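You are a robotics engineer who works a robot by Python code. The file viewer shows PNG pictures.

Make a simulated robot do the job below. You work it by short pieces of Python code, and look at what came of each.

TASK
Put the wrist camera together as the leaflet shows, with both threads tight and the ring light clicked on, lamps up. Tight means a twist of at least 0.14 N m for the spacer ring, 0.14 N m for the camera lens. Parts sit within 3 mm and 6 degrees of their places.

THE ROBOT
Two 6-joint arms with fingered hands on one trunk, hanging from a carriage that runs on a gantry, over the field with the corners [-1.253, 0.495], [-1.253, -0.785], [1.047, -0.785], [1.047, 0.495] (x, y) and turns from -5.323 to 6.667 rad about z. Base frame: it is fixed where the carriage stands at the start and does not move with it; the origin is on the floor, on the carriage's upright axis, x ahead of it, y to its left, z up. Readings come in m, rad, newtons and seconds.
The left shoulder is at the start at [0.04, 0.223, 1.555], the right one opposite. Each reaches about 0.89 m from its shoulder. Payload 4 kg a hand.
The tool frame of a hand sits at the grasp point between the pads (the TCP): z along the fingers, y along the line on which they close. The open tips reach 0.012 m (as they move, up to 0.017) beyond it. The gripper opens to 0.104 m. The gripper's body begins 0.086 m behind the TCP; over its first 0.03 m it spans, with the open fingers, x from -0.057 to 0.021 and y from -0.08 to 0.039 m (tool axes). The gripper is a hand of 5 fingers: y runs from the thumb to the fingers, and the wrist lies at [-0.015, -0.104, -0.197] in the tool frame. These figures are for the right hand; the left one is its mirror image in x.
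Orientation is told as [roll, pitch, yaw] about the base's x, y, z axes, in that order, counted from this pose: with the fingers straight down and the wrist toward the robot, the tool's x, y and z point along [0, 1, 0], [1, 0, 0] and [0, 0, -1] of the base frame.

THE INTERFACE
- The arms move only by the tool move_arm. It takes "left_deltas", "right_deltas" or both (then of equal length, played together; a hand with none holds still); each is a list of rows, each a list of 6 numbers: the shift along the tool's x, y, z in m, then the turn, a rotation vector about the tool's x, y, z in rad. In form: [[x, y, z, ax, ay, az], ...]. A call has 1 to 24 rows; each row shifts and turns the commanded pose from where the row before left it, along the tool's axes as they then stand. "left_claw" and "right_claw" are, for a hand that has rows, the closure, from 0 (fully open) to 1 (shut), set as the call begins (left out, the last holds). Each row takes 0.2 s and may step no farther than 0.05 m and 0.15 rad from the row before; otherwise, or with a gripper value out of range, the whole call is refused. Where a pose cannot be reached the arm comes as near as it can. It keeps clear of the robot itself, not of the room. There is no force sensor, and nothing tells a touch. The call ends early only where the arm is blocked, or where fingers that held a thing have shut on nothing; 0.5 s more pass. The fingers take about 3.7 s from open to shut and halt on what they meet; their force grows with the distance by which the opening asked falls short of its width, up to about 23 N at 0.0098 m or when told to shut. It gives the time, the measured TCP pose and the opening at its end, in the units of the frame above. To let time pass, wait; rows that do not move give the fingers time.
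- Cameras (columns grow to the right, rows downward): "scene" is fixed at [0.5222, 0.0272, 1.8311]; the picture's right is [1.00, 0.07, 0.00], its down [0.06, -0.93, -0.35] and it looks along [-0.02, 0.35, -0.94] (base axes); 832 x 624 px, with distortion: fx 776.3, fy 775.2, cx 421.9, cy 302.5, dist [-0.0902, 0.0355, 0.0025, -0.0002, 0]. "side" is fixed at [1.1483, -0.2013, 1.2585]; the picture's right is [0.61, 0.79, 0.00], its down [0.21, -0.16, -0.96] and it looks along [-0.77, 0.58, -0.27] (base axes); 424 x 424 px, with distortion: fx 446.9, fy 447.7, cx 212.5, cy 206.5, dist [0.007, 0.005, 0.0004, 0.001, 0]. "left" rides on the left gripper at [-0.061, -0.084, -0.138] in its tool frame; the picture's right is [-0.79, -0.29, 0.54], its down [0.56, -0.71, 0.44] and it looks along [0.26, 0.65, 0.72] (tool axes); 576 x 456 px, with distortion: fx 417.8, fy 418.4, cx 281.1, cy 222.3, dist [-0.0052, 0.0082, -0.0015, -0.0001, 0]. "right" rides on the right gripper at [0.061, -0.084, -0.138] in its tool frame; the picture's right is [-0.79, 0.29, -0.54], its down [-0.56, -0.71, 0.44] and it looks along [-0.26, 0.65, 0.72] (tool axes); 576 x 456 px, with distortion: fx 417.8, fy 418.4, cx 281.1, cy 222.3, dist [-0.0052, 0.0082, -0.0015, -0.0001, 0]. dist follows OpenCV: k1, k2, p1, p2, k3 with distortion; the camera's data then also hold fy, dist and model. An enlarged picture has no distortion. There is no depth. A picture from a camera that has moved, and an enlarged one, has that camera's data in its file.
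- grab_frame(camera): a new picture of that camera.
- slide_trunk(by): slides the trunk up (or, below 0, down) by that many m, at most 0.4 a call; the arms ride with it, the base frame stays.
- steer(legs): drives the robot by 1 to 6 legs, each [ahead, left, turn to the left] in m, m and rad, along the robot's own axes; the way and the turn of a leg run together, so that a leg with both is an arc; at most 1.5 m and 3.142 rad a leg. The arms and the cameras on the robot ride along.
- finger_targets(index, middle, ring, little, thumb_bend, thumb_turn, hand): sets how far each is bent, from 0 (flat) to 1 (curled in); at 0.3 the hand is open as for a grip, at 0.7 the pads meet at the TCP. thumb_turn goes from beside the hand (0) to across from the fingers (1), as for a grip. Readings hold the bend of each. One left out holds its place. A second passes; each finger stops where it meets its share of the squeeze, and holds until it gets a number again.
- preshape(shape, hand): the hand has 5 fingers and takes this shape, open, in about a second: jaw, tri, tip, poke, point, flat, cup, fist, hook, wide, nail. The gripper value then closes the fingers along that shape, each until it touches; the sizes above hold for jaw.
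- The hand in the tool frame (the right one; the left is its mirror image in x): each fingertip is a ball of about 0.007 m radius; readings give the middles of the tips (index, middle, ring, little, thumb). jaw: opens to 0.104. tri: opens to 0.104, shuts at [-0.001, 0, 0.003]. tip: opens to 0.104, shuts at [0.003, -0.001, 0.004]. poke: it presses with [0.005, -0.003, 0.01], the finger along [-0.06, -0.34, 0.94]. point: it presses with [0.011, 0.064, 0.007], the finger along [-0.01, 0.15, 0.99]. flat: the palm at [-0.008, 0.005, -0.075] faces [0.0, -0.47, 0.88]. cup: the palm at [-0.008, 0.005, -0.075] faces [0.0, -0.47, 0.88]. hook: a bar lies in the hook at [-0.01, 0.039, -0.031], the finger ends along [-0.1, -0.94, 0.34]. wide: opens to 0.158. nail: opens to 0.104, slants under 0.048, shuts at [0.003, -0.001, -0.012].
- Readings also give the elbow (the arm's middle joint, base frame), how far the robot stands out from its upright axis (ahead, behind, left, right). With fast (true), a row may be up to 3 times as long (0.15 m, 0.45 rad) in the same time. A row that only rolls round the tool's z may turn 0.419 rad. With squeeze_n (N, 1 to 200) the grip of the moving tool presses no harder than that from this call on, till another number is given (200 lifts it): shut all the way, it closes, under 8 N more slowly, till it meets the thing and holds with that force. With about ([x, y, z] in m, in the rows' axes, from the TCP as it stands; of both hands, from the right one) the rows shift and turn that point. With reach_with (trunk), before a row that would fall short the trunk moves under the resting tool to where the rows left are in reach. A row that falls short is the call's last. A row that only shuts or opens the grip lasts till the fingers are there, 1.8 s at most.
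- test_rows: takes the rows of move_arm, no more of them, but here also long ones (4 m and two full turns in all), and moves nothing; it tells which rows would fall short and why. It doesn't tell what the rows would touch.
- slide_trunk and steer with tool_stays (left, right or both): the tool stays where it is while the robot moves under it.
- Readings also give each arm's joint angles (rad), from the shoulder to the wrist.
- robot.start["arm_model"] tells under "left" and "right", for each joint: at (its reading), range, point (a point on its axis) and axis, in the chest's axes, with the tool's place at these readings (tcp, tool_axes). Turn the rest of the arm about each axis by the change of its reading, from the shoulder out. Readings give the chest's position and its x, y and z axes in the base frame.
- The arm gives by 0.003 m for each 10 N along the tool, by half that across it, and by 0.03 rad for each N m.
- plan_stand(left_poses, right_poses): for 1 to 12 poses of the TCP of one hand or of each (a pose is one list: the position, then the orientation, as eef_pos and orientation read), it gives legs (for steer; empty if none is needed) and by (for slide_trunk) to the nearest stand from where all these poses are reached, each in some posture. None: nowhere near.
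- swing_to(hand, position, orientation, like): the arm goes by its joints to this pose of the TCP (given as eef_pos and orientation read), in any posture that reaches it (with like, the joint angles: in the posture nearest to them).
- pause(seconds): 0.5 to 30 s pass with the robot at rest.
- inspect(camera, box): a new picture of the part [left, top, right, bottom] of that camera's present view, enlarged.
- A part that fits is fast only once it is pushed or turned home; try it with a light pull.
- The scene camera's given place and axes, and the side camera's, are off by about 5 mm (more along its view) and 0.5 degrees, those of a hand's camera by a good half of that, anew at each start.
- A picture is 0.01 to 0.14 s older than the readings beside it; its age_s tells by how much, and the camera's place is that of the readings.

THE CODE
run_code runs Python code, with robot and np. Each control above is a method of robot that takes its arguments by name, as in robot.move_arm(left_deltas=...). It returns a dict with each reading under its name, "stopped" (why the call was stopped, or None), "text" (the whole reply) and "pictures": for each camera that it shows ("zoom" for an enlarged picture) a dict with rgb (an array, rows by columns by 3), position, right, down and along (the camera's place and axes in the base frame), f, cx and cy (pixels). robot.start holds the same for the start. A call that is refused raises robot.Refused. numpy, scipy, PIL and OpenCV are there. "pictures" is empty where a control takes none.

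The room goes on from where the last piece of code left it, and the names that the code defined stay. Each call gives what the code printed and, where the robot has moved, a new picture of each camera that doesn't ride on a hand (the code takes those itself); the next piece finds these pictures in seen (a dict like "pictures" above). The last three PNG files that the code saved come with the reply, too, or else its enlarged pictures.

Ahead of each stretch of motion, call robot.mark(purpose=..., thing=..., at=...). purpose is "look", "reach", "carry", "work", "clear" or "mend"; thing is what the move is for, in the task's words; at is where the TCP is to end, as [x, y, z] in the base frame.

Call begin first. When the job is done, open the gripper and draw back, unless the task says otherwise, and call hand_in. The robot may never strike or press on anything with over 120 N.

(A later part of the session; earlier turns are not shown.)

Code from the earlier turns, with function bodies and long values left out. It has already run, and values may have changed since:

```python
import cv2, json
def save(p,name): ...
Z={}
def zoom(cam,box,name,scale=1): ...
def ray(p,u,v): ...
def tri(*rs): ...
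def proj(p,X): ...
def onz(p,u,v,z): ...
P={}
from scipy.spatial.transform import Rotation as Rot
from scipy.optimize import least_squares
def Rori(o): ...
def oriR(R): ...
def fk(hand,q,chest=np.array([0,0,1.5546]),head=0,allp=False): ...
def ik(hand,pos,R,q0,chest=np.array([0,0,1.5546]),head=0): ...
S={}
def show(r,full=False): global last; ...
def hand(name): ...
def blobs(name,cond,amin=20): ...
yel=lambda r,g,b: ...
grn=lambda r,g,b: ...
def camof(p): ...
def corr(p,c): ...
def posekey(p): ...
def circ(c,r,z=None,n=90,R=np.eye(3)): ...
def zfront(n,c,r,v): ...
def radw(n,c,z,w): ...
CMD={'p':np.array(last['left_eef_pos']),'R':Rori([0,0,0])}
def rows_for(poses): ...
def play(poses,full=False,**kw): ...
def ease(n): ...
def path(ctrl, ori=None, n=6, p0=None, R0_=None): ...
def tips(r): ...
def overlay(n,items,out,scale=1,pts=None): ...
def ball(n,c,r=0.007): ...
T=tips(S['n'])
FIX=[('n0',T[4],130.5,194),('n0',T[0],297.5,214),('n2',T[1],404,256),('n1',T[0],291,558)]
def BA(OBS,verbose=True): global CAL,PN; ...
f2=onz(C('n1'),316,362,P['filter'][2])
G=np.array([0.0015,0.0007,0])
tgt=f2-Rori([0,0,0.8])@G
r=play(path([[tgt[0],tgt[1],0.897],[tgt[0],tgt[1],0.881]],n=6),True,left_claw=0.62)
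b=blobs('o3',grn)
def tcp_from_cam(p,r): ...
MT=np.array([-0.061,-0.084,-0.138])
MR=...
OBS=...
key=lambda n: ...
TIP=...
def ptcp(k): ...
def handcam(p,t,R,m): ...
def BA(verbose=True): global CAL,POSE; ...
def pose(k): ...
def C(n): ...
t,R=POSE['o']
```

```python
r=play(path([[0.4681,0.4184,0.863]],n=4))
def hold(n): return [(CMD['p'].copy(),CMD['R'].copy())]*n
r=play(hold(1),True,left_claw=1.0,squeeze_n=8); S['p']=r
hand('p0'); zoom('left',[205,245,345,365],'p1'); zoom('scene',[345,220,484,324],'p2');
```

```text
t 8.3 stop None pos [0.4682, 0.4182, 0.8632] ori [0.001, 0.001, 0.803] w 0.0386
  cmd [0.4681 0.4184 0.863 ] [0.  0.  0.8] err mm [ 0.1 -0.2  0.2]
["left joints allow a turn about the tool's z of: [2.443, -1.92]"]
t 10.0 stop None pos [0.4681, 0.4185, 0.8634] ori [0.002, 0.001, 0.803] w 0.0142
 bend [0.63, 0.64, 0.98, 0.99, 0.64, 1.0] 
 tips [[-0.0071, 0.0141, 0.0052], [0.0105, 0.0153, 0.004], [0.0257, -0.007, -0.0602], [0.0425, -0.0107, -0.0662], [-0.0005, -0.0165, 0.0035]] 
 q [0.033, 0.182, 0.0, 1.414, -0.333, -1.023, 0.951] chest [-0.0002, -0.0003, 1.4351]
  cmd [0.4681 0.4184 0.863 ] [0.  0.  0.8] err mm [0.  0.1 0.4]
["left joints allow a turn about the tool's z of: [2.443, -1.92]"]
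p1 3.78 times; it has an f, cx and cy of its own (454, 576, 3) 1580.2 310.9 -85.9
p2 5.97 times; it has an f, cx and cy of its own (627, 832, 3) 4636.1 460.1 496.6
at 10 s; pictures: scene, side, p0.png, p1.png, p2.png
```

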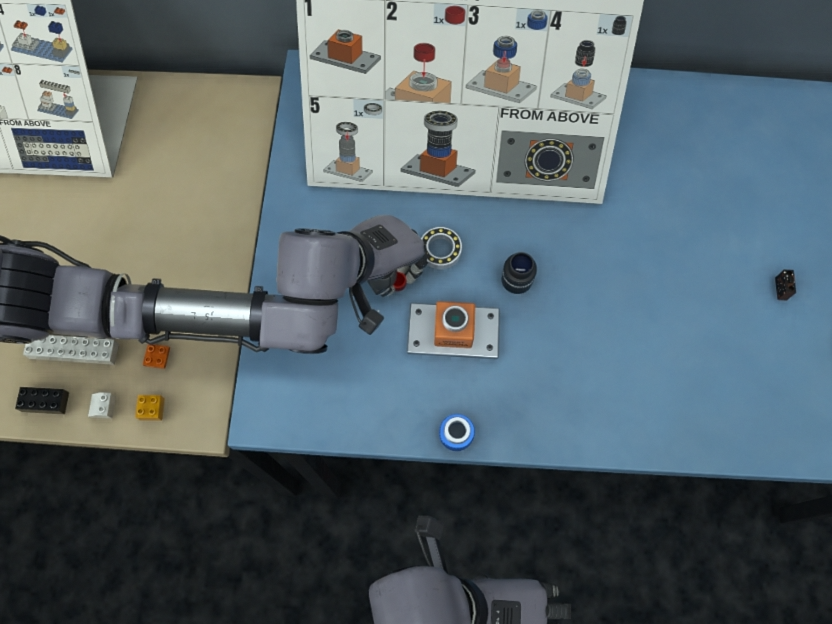

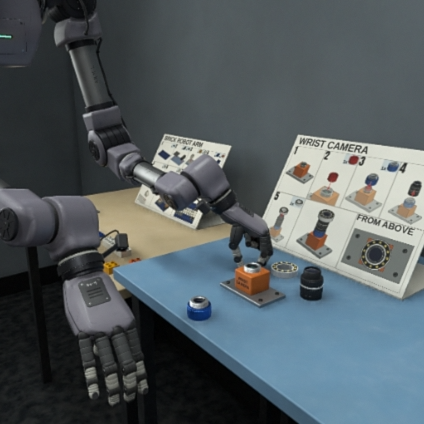

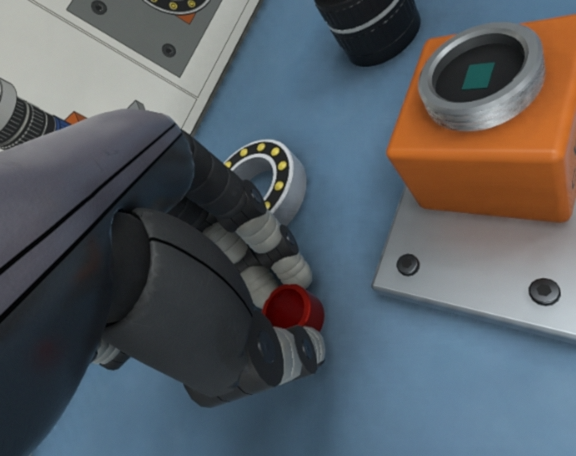

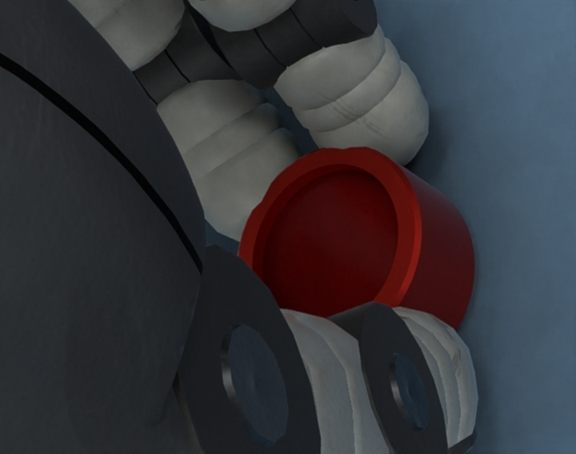

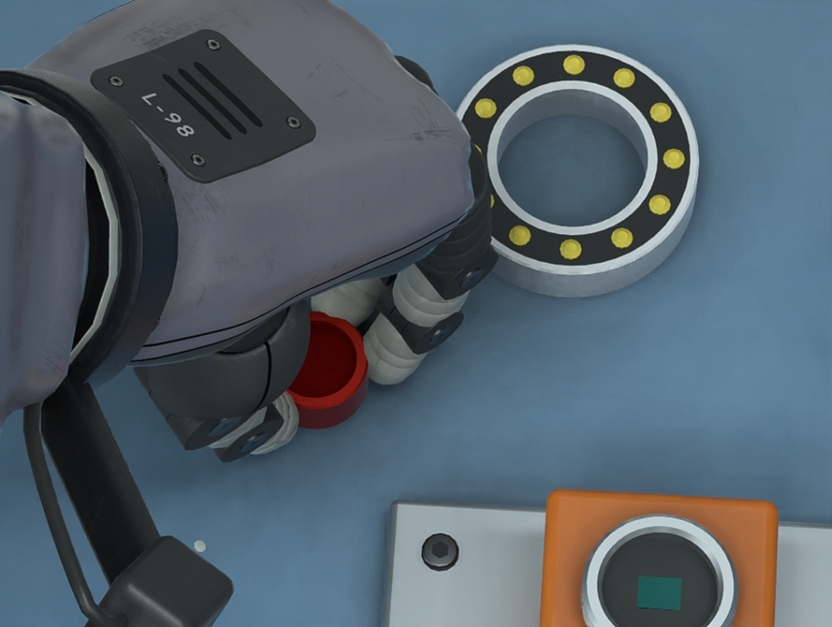

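```python
robot.mark(purpose='carry',thing='red filter',at=[0.547,0.354,0.917])
ps=path([[0.4681,0.4184,0.935],[0.475,0.413,0.96],[0.5468,0.3537,0.955],[0.5468,0.3537,0.926]],n=10)
print(np.array([p for p,_ in ps]))
r=play(ps,True); S['q']=r
hand('q0'); zoom('left',[230,250,370,370],'q1'); zoom('scene',[390,260,529,364],'q2'); zoom('side',[217,222,288,293],'q3',2);
```

```text
[[0.4682 0.4183 0.8769]
 [0.4693 0.4174 0.8963]
 [0.473  0.4144 0.9166]
 [0.4814 0.4075 0.9336]
 [0.4953 0.3962 0.9443]
 [0.5126 0.3819 0.9478]
 [0.529  0.3684 0.9451]
 [0.5405 0.3589 0.9387]
 [0.5458 0.3546 0.9315]
 [0.5468 0.3537 0.926 ]]
t 12.5 stop None pos [0.5475, 0.3527, 0.9253] ori [0.002, 0.001, 0.803] w 0.0135
 bend [0.64, 0.64, 1.0, 1.0, 0.64, 1.0] 
 tips [[-0.0066, 0.0144, 0.0051], [0.0105, 0.0153, 0.004], [0.0274, -0.0047, -0.0653], [0.043, -0.0075, -0.0702], [-0.0005, -0.0165, 0.0035]] 
 q [0.258, 0.024, 0.0, 1.361, -0.461, -1.182, 0.883] chest [-0.0003, -0.0003, 1.4351]
  cmd [0.5468 0.3537 0.926 ] [0.  0.  0.8] err mm [ 0.7 -1.  -0.7]
["left joints allow a turn about the tool's z of: [2.443, -1.571]"]
q1 3.78 times; it has an f, cx and cy of its own (454, 576, 3) 1580.2 216.3 -104.8
q2 5.98 times; it has an f, cx and cy of its own (627, 832, 3) 4638.9 190.5 256.9
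q3 5.98 times; it has an f, cx and cy of its own (424, 424, 3) 2671.3 -26.8 -92.2
at 12 s; pictures: scene, side, q1.png, q2.png, q3.png
```

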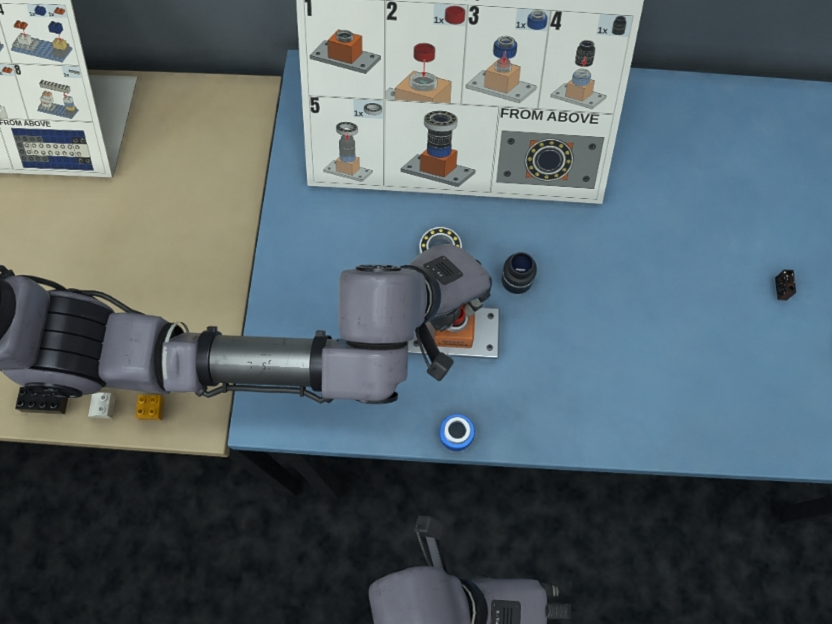

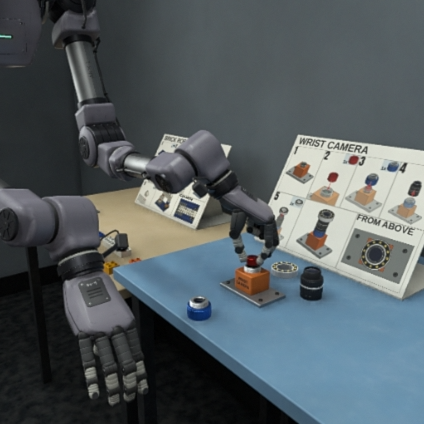

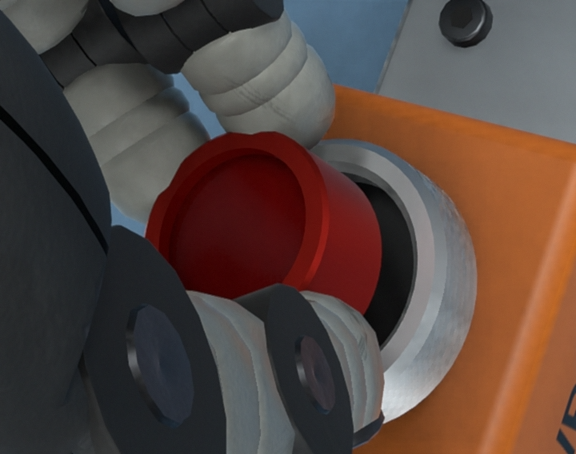

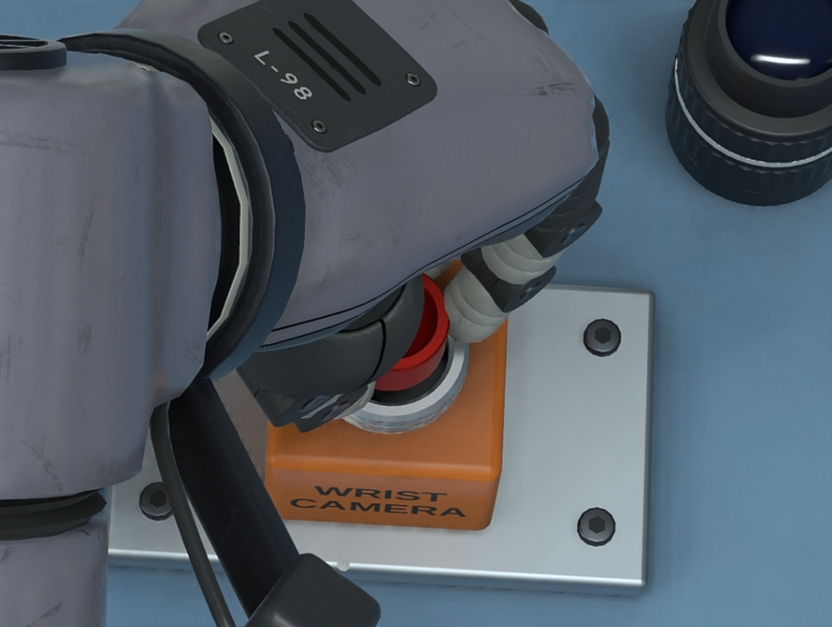

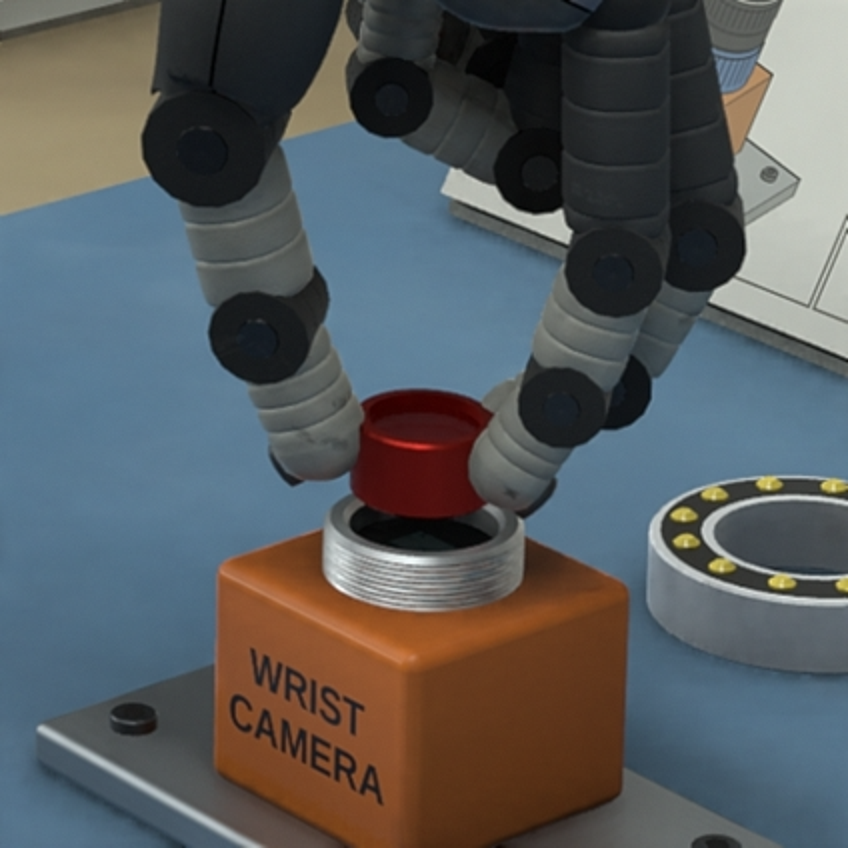

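```python
from scipy.spatial import ConvexHull
def contour(n,field,level=0,minlen=60):
    im=np.asarray(Z[n]['rgb']).astype(np.float32); F=field(im[...,0],im[...,1],im[...,2]).astype(np.float32)
    F=cv2.GaussianBlur(F,(0,0),0.7); F=cv2.resize(F,None,fx=4,fy=4,interpolation=cv2.INTER_CUBIC)
    cs,_=cv2.findContours((F>level).astype(np.uint8),cv2.RETR_EXTERNAL,cv2.CHAIN_APPROX_NONE)
    cs=[c[:,0,:] for c in cs if len(c)>minlen*4]
    return (np.concatenate(cs)[::6]+0.5)/4-0.5
def solid(x,prof,n=72):
    R=Rot.from_rotvec([x[3],x[4],0]).as_matrix()
    return [circ(x[:3]+R@[0,0,h],r,n=n,R=R) for r,h in prof]
def hulld(p,x,prof,pts):
    uv=proj(p,np.concatenate(solid(x,prof))); E=ConvexHull(uv).equations
    return (pts@E[:,:2].T+E[:,2]).max(1)*((x[:3]-p['position'])@p['along'])/p['f']*1000
def fitsolid(cons,x0,prof,ths=(1.5,1,0.6,0.4,0.3),prior=(5e-3,5e-3,5e-3,0.1,0.1)):
    x=np.array(x0,float); cams={n:C(n) for n in cons}
    for th in ths:
        sel={n:cons[n][abs(hulld(cams[n],x,prof,cons[n]))<th] for n in cons}
        f=lambda y:np.concatenate([hulld(cams[n],y,prof,sel[n])/0.15*np.sqrt(30/max(len(sel[n]),30)) for n in sel if len(sel[n])]+[(y-x0)/np.array(prior)])
        x=least_squares(f,x,x_scale=[1e-3]*3+[.03]*2,loss='cauchy',f_scale=0.5,diff_step=None).x
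    print('fit',x,{n:(len(sel[n]),len(cons[n]),round(float(np.std(hulld(cams[n],x,prof,sel[n]))),2)) for n in sel if len(sel[n])})
    return x
red=lambda r,g,b:(r-2.2*g-0*b)/(r+g+b+10)-0.12
FP=[(.0115,0),(.012,.0005),(.012,.0115),(.0115,.012)]
cons={n:contour(n,red) for n in('q2','q3')}
x0=np.array([0.5466,0.3549,0.9125,0,0])
xf=fitsolid(cons,x0,FP)
MP=[circ(P['mount'],.0155),circ(P['mount'],.0133),circ(P['mount']-[0,0,.008],.0165)]
overlay('q1',solid(xf,FP)[1:3]+MP,'a.png',2);overlay('q3',solid(xf,FP)[1:3]+MP,'b.png',2)
zoom('left',[330,225,470,425],'q4')
print((xf[:3]-P['mount'])*1000)
```

```text
fit [ 0.545   0.3559  0.9114 -0.003   0.0929] {'q2': (39, 154, 0.12), 'q3': (71, 144, 0.11)}
q4 2.27 times; it has an f, cx and cy of its own (454, 576, 3) 947.2 17.8 -6.2
[-1.5808  1.0477  5.1585]
at 12 s; pictures: a.png, b.png, q4.png
```

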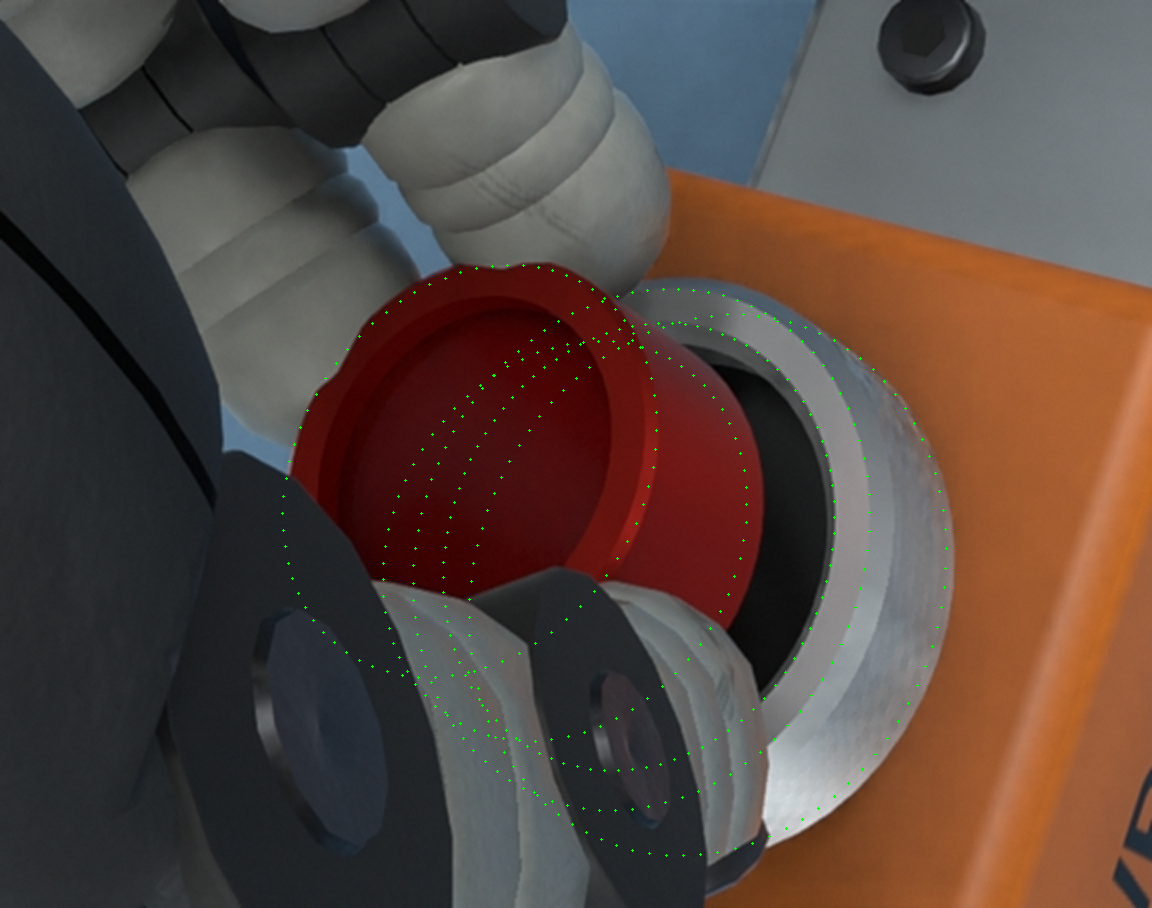

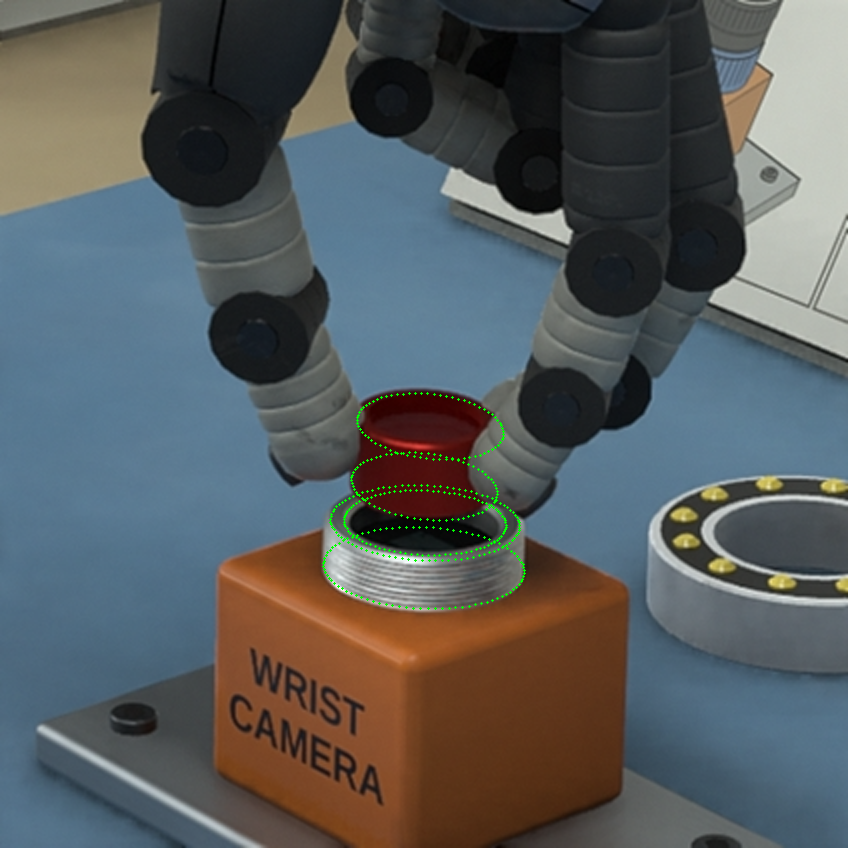

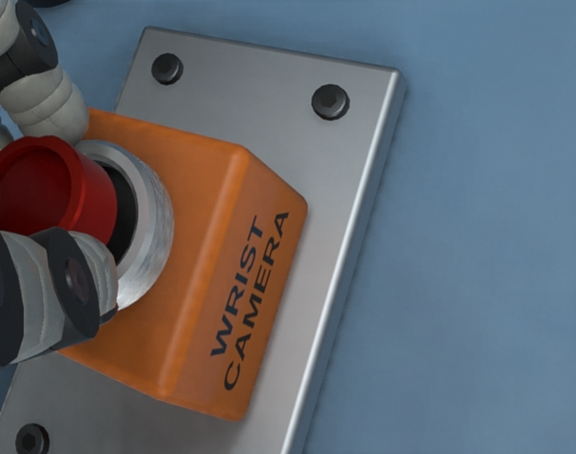

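```python
OBS+=[('q1','sc3',462,19),('q4','sc3',165,68),('q4','sc2',328,100.5),('q4','sc1',30,440)]
BA(False); print(POSE['q'][0],oriR(POSE['q'][1]),P['mount'],P['sensor'])
red=lambda r,g,b:(r-1.9*g)/(r+g+b+10)-0.05
red2=lambda r,g,b:np.minimum((r-1.9*g)/(r+g+b+10)-0.05,(b-g)/(r+g+b+10)+0.06)
for H in (.012,.0125,.013):
    FP=[(.0115,0),(.012,.0005),(.012,H-.0005),(.0115,H)]
    print(H)
    x=fitsolid({n:contour(n,red2) for n in('t1','s1','m2','l1')},np.r_[P['filter']-[0,0,H],0,0],FP)
    xf=fitsolid({n:contour(n,red2) for n in('q1','q2','q3')},np.array([0.5455,0.3555,0.9115,0,0.03]),FP)
    print('  offset',(xf[:3]-P['mount'])*1000)
    if H==.0125: xk=xf;FK=FP
MP=[circ(P['mount'],.0155),circ(P['mount'],.0133),circ(P['mount']-[0,0,.008],.0165)]
overlay('q1',solid(xk,FK)[1:3]+MP,'a.png',2);overlay('q3',solid(xk,FK)[1:3]+MP,'b.png',2)
```

```text
[0.5462 0.3422 0.9287] [-0.0073 -0.0088  0.825 ] [0.5502 0.3596 0.9114] [0.55   0.3599 0.9076]
0.012
fit [ 0.4417  0.346   0.8559  0.1    -0.1069] {'t1': (12, 202, 0.16), 's1': (29, 124, 0.12), 'm2': (257, 366, 0.12), 'l1': (23, 157, 0.19)}
fit [ 0.5472  0.3551  0.9137 -0.0778 -0.1448] {'q1': (17, 411, 0.15), 'q2': (15, 186, 0.12), 'q3': (18, 147, 0.14)}
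  offset [-3.0388 -4.4833  2.3562]
0.0125
fit [ 0.4419  0.3464  0.8551  0.1346 -0.0547] {'t1': (13, 202, 0.19), 's1': (27, 124, 0.1), 'm2': (227, 366, 0.13), 'l1': (26, 157, 0.16)}
fit [ 0.5471  0.3552  0.9139 -0.0344 -0.1241] {'q1': (20, 411, 0.17), 'q2': (15, 186, 0.13), 'q3': (15, 147, 0.14)}
  offset [-3.1061 -4.3941  2.5188]
0.013
fit [0.442  0.3466 0.8544 0.1312 0.0053] {'t1': (12, 202, 0.17), 's1': (25, 124, 0.12), 'm2': (205, 366, 0.12), 'l1': (27, 157, 0.15)}
fit [ 0.5469  0.3538  0.9142 -0.1124 -0.1073] {'q1': (16, 411, 0.18), 'q2': (13, 186, 0.16), 'q3': (21, 147, 0.11)}
  offset [-3.3268 -5.807   2.8023]
at 12 s; pictures: a.png, b.png
```

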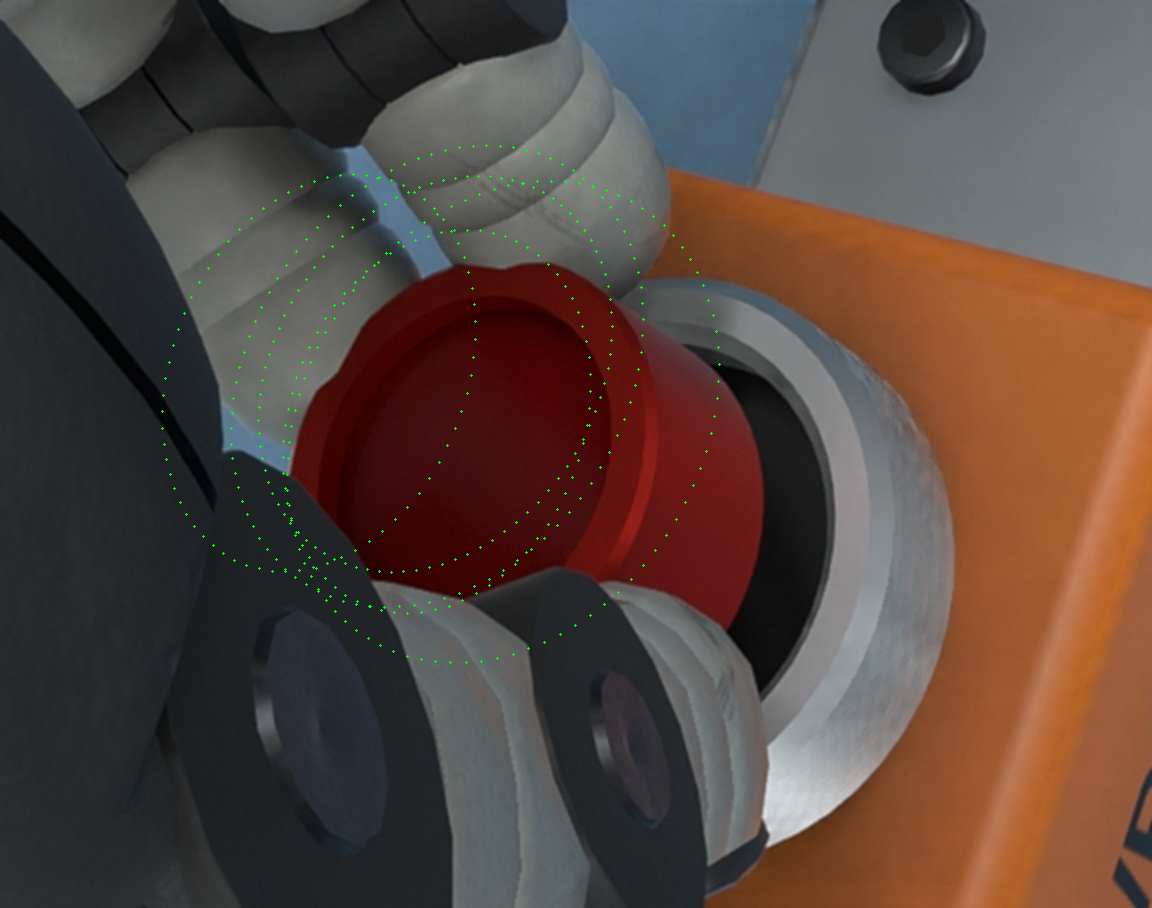

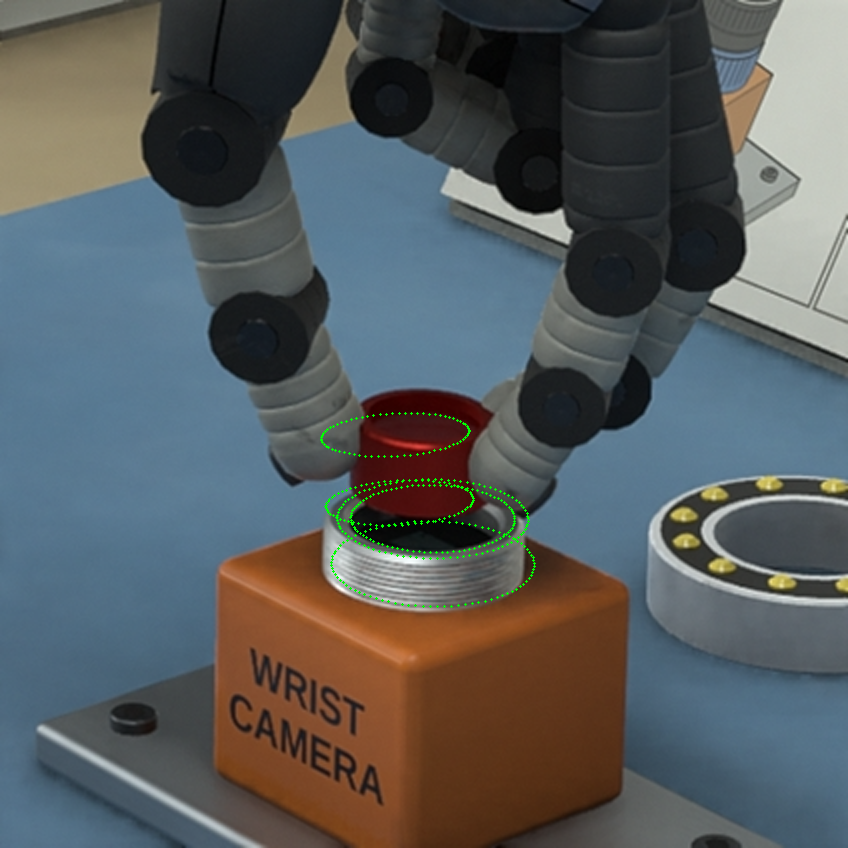

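```python
new=OBS[-4:]; OBS=OBS[:-4]; BA(False)
for n,k,u,v in new: print(n,k,u,v,proj(C(n),P[k]))
for n in('q1','q4'): print({k:v for k,v in Z[n].items() if k!='rgb'})
save(Z['q0'],'a.png')
```

```text
q1 sc3 462 19 [458.9055  17.0464]
q4 sc3 165 68 [163.222   66.8369]
q4 sc2 328 100.5 [326.4059  99.8758]
q4 sc1 30 440 [191.7176 531.1664]
{'position': array([0.5339, 0.2518, 1.0634]), 'right': array([ 0.3675, -0.7549, -0.5432]), 'down': array([-0.8923, -0.1215, -0.4347]), 'along': array([ 0.2622,  0.6445, -0.7182]), 'f': 1580.2, 'cx': 216.3, 'cy': -104.8, 'age_s': 0.081}
{'position': array([0.5339, 0.2518, 1.0634]), 'right': array([ 0.3675, -0.7549, -0.5432]), 'down': array([-0.8923, -0.1215, -0.4347]), 'along': array([ 0.2622,  0.6445, -0.7182]), 'f': 947.2, 'cx': 17.8, 'cy': -6.2, 'age_s': 0.081}
at 12 s; pictures: a.png
```

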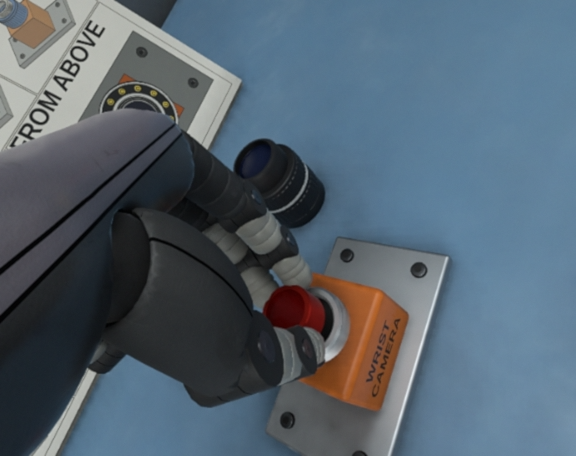

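```python
OBS+=new[:3]+[('q4','sc4',30,440)]
BA(False); print(POSE['q'][0],oriR(POSE['q'][1]),P['mount'],P['sensor'])
for H in (.012,.0125,.013):
    FP=[(.0115,0),(.012,.0005),(.012,H-.0005),(.0115,H)]
    print(H)
    x=fitsolid({n:contour(n,red2) for n in('t1','s1','m2','l1')},np.r_[P['filter']-[0,0,H],0,0],FP)
    xf=fitsolid({n:contour(n,red2) for n in('q1','q2','q3')},np.array([0.5455,0.3555,0.9115,0,0.03]),FP)
    print('  offset',(xf[:3]-P['mount'])*1000)
    if H==.0125: xk=xf;FK=FP
MP=[circ(P['mount'],.0155),circ(P['mount'],.0133),circ(P['mount']-[0,0,.008],.0165)]
overlay('q1',solid(xk,FK)[1:3]+MP,'a.png',2);overlay('q3',solid(xk,FK)[1:3]+MP,'b.png',2)
```

```text
[0.5476 0.3533 0.9255] [0.0013 0.0004 0.8034] [0.5467 0.3551 0.9062] [0.5466 0.3554 0.9023]
0.012
fit [ 0.4402  0.346   0.8502  0.0207 -0.0307] {'t1': (106, 202, 0.12), 's1': (74, 124, 0.12), 'm2': (265, 366, 0.09), 'l1': (69, 157, 0.1)}
fit [0.5455 0.3554 0.9118 0.0207 0.0405] {'q1': (141, 411, 0.12), 'q2': (67, 186, 0.15), 'q3': (81, 147, 0.14)}
  offset [-1.2225  0.2623  5.6334]
0.0125
fit [ 0.4402  0.3457  0.8499 -0.0286 -0.0295] {'t1': (82, 202, 0.1), 's1': (74, 124, 0.1), 'm2': (265, 366, 0.08), 'l1': (67, 157, 0.08)}
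fit [ 0.5456  0.3555  0.9114 -0.0031  0.043 ] {'q1': (148, 411, 0.11), 'q2': (74, 186, 0.14), 'q3': (74, 147, 0.11)}
  offset [-1.188   0.4003  5.1769]
0.013
fit [ 0.4402  0.3455  0.8496 -0.0321 -0.0647] {'t1': (112, 202, 0.1), 's1': (63, 124, 0.12), 'm2': (200, 366, 0.14), 'l1': (69, 157, 0.1)}
fit [ 0.5457  0.3556  0.9111 -0.0194  0.0219] {'q1': (195, 411, 0.15), 'q2': (69, 186, 0.15), 'q3': (72, 147, 0.11)}
  offset [-1.0087  0.4485  4.8857]
at 12 s; pictures: a.png, b.png
```

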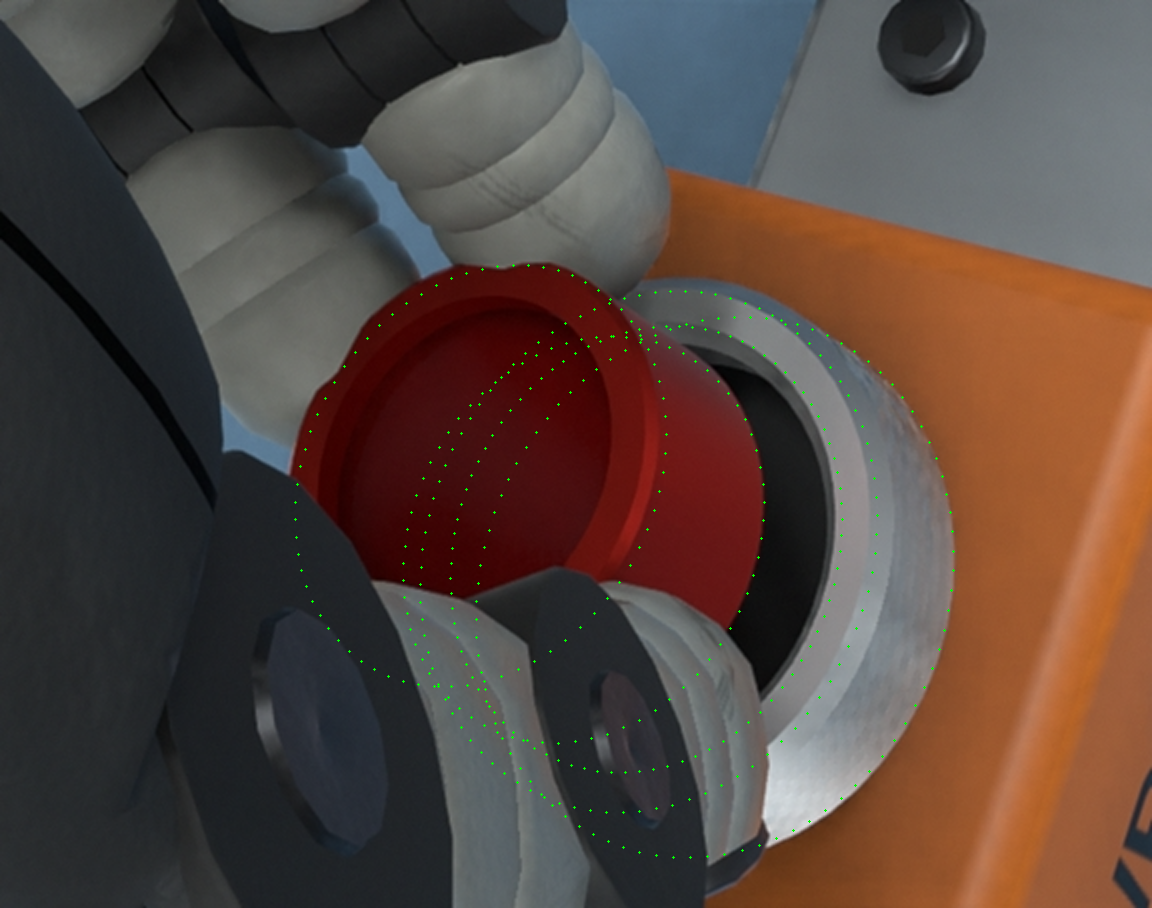

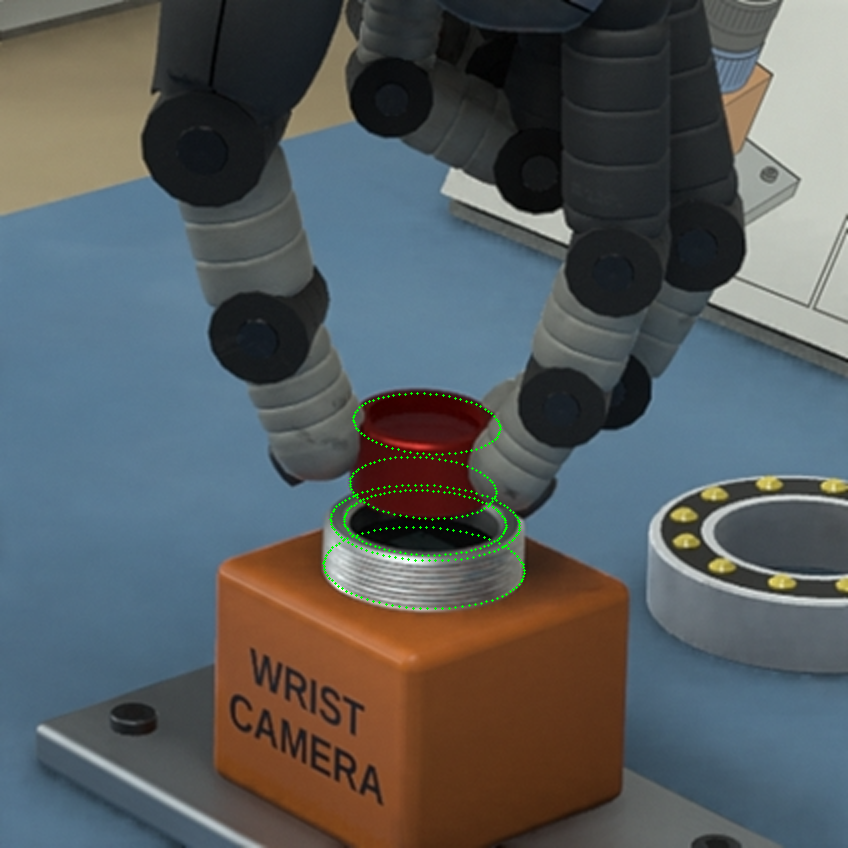

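```python
p=CMD['p']+[0.0009,-0.0003,0]
r=play(path([p+[0,0,-0.002],p+[0,0,-0.0078]],n=5),True); S['r']=r
zoom('left',[230,250,370,370],'r1'); zoom('scene',[390,260,529,364],'r2'); zoom('side',[217,222,288,293],'r3',2);
```

```text
t 13.8 stop None pos [0.5483, 0.3538, 0.9181] ori [0.002, 0.001, 0.803] w 0.0135
 bend [0.64, 0.64, 1.0, 1.0, 0.65, 1.0] 
 tips [[-0.0066, 0.0144, 0.0051], [0.0105, 0.0153, 0.004], [0.0274, -0.0047, -0.0653], [0.043, -0.0075, -0.0702], [-0.0005, -0.0165, 0.0035]] 
 q [0.258, 0.024, 0.0, 1.337, -0.466, -1.161, 0.895] chest [-0.0002, -0.0003, 1.4351]
  cmd [0.5477 0.3534 0.9182] [0.  0.  0.8] err mm [ 0.6  0.4 -0.1]
["left joints allow a turn about the tool's z of: [2.443, -1.571]"]
r1 3.78 times; it has an f, cx and cy of its own (454, 576, 3) 1580.2 216.3 -104.8
r2 5.98 times; it has an f, cx and cy of its own (627, 832, 3) 4638.9 190.5 256.9
r3 5.98 times; it has an f, cx and cy of its own (424, 424, 3) 2671.3 -26.8 -92.2
at 14 s; pictures: scene, side, r1.png, r2.png, r3.png
```

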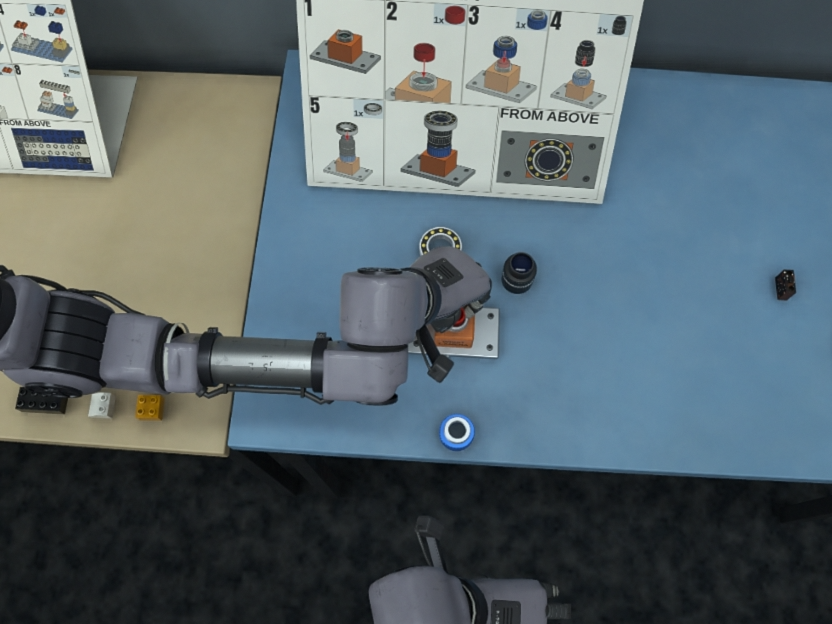

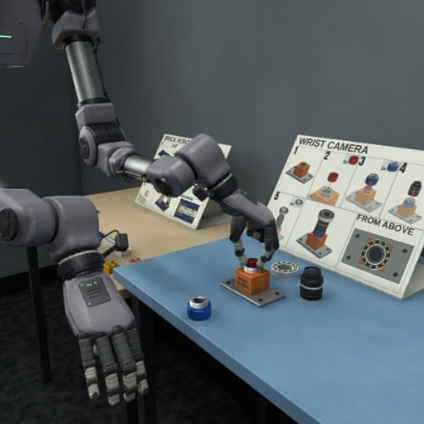

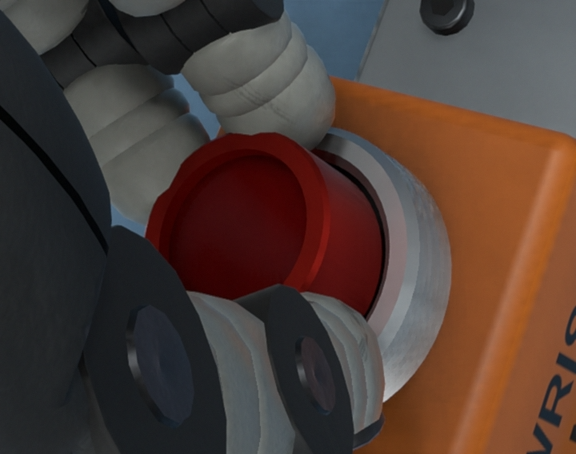

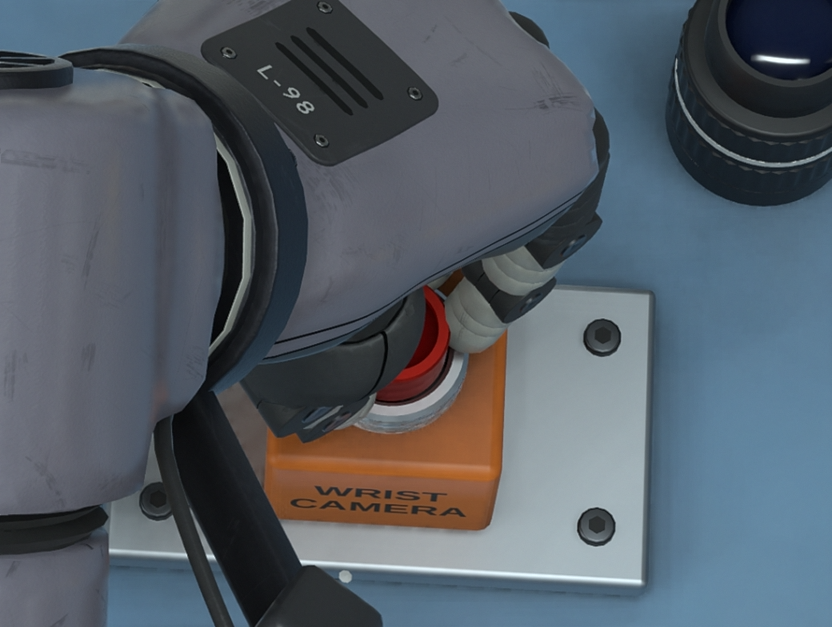

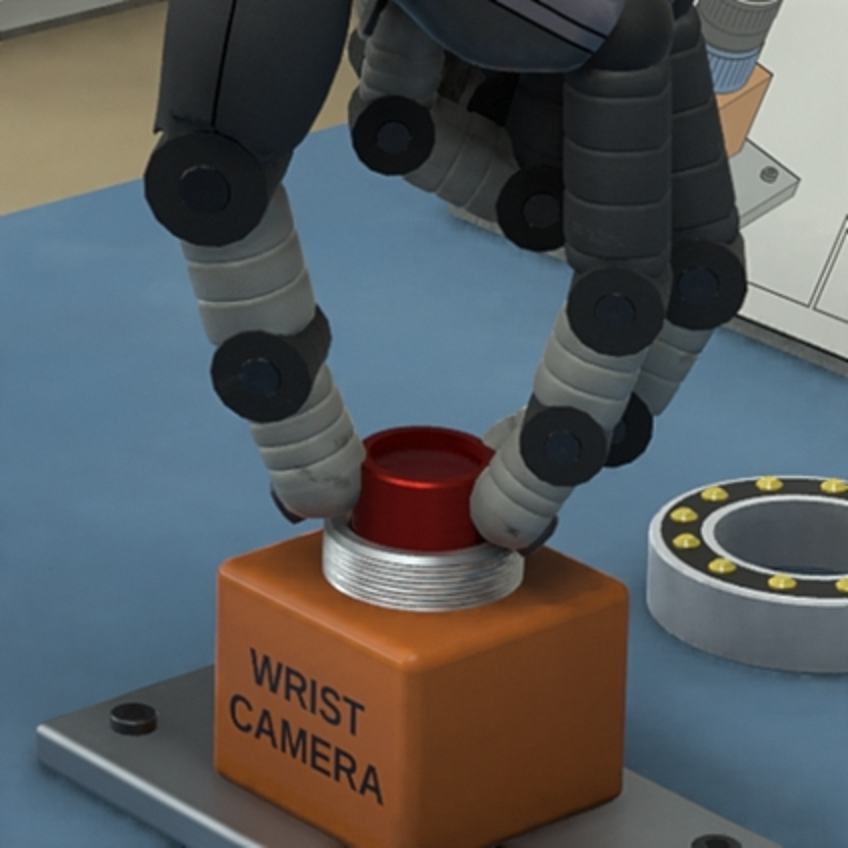

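```python
robot.mark(purpose='clear',thing='red filter',at=[0.548,0.353,0.918])
r=play(hold(1),True,left_claw=0.58); S['u']=r
zoom('left',[230,250,370,370],'u1'); zoom('scene',[390,260,529,364],'u2'); zoom('side',[217,222,288,293],'u3',2);
H=.013;FP=[(.0115,0),(.012,.0005),(.012,H-.0005),(.0115,H)]
xf=fitsolid({n:contour(n,red2) for n in('u2','u3')},np.r_[P['mount']-[0,0,.004],0,0],FP); print((xf[:3]-P['mount'])*1000)
```

```text
t 15.4 stop None pos [0.5469, 0.3543, 0.9176] ori [0.002, 0.001, 0.803] w 0.0426
 bend [0.53, 0.53, 0.95, 0.96, 0.54, 1.0] 
 tips [[-0.0076, 0.0289, 0.0038], [0.0096, 0.0291, 0.0043], [0.026, -0.0075, -0.056], [0.0423, -0.0089, -0.0619], [0.0005, -0.0304, 0.0029]] 
 q [0.258, 0.024, 0.0, 1.335, -0.466, -1.159, 0.895] chest [-0.0003, -0.0003, 1.4351]
  cmd [0.5477 0.3534 0.9182] [0.  0.  0.8] err mm [-0.8  0.9 -0.6]
["left joints allow a turn about the tool's z of: [2.443, -1.571]"]
u1 3.78 times; it has an f, cx and cy of its own (454, 576, 3) 1580.2 216.3 -104.8
u2 5.98 times; it has an f, cx and cy of its own (627, 832, 3) 4638.9 190.5 256.9
u3 5.98 times; it has an f, cx and cy of its own (424, 424, 3) 2671.3 -26.8 -92.2
fit [ 0.5471  0.3556  0.9022 -0.0722 -0.132 ] {'u2': (68, 192, 0.12), 'u3': (54, 133, 0.12)}
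[ 0.3961  0.453  -3.961 ]
at 15 s; pictures: scene, side, u1.png, u2.png, u3.png
```

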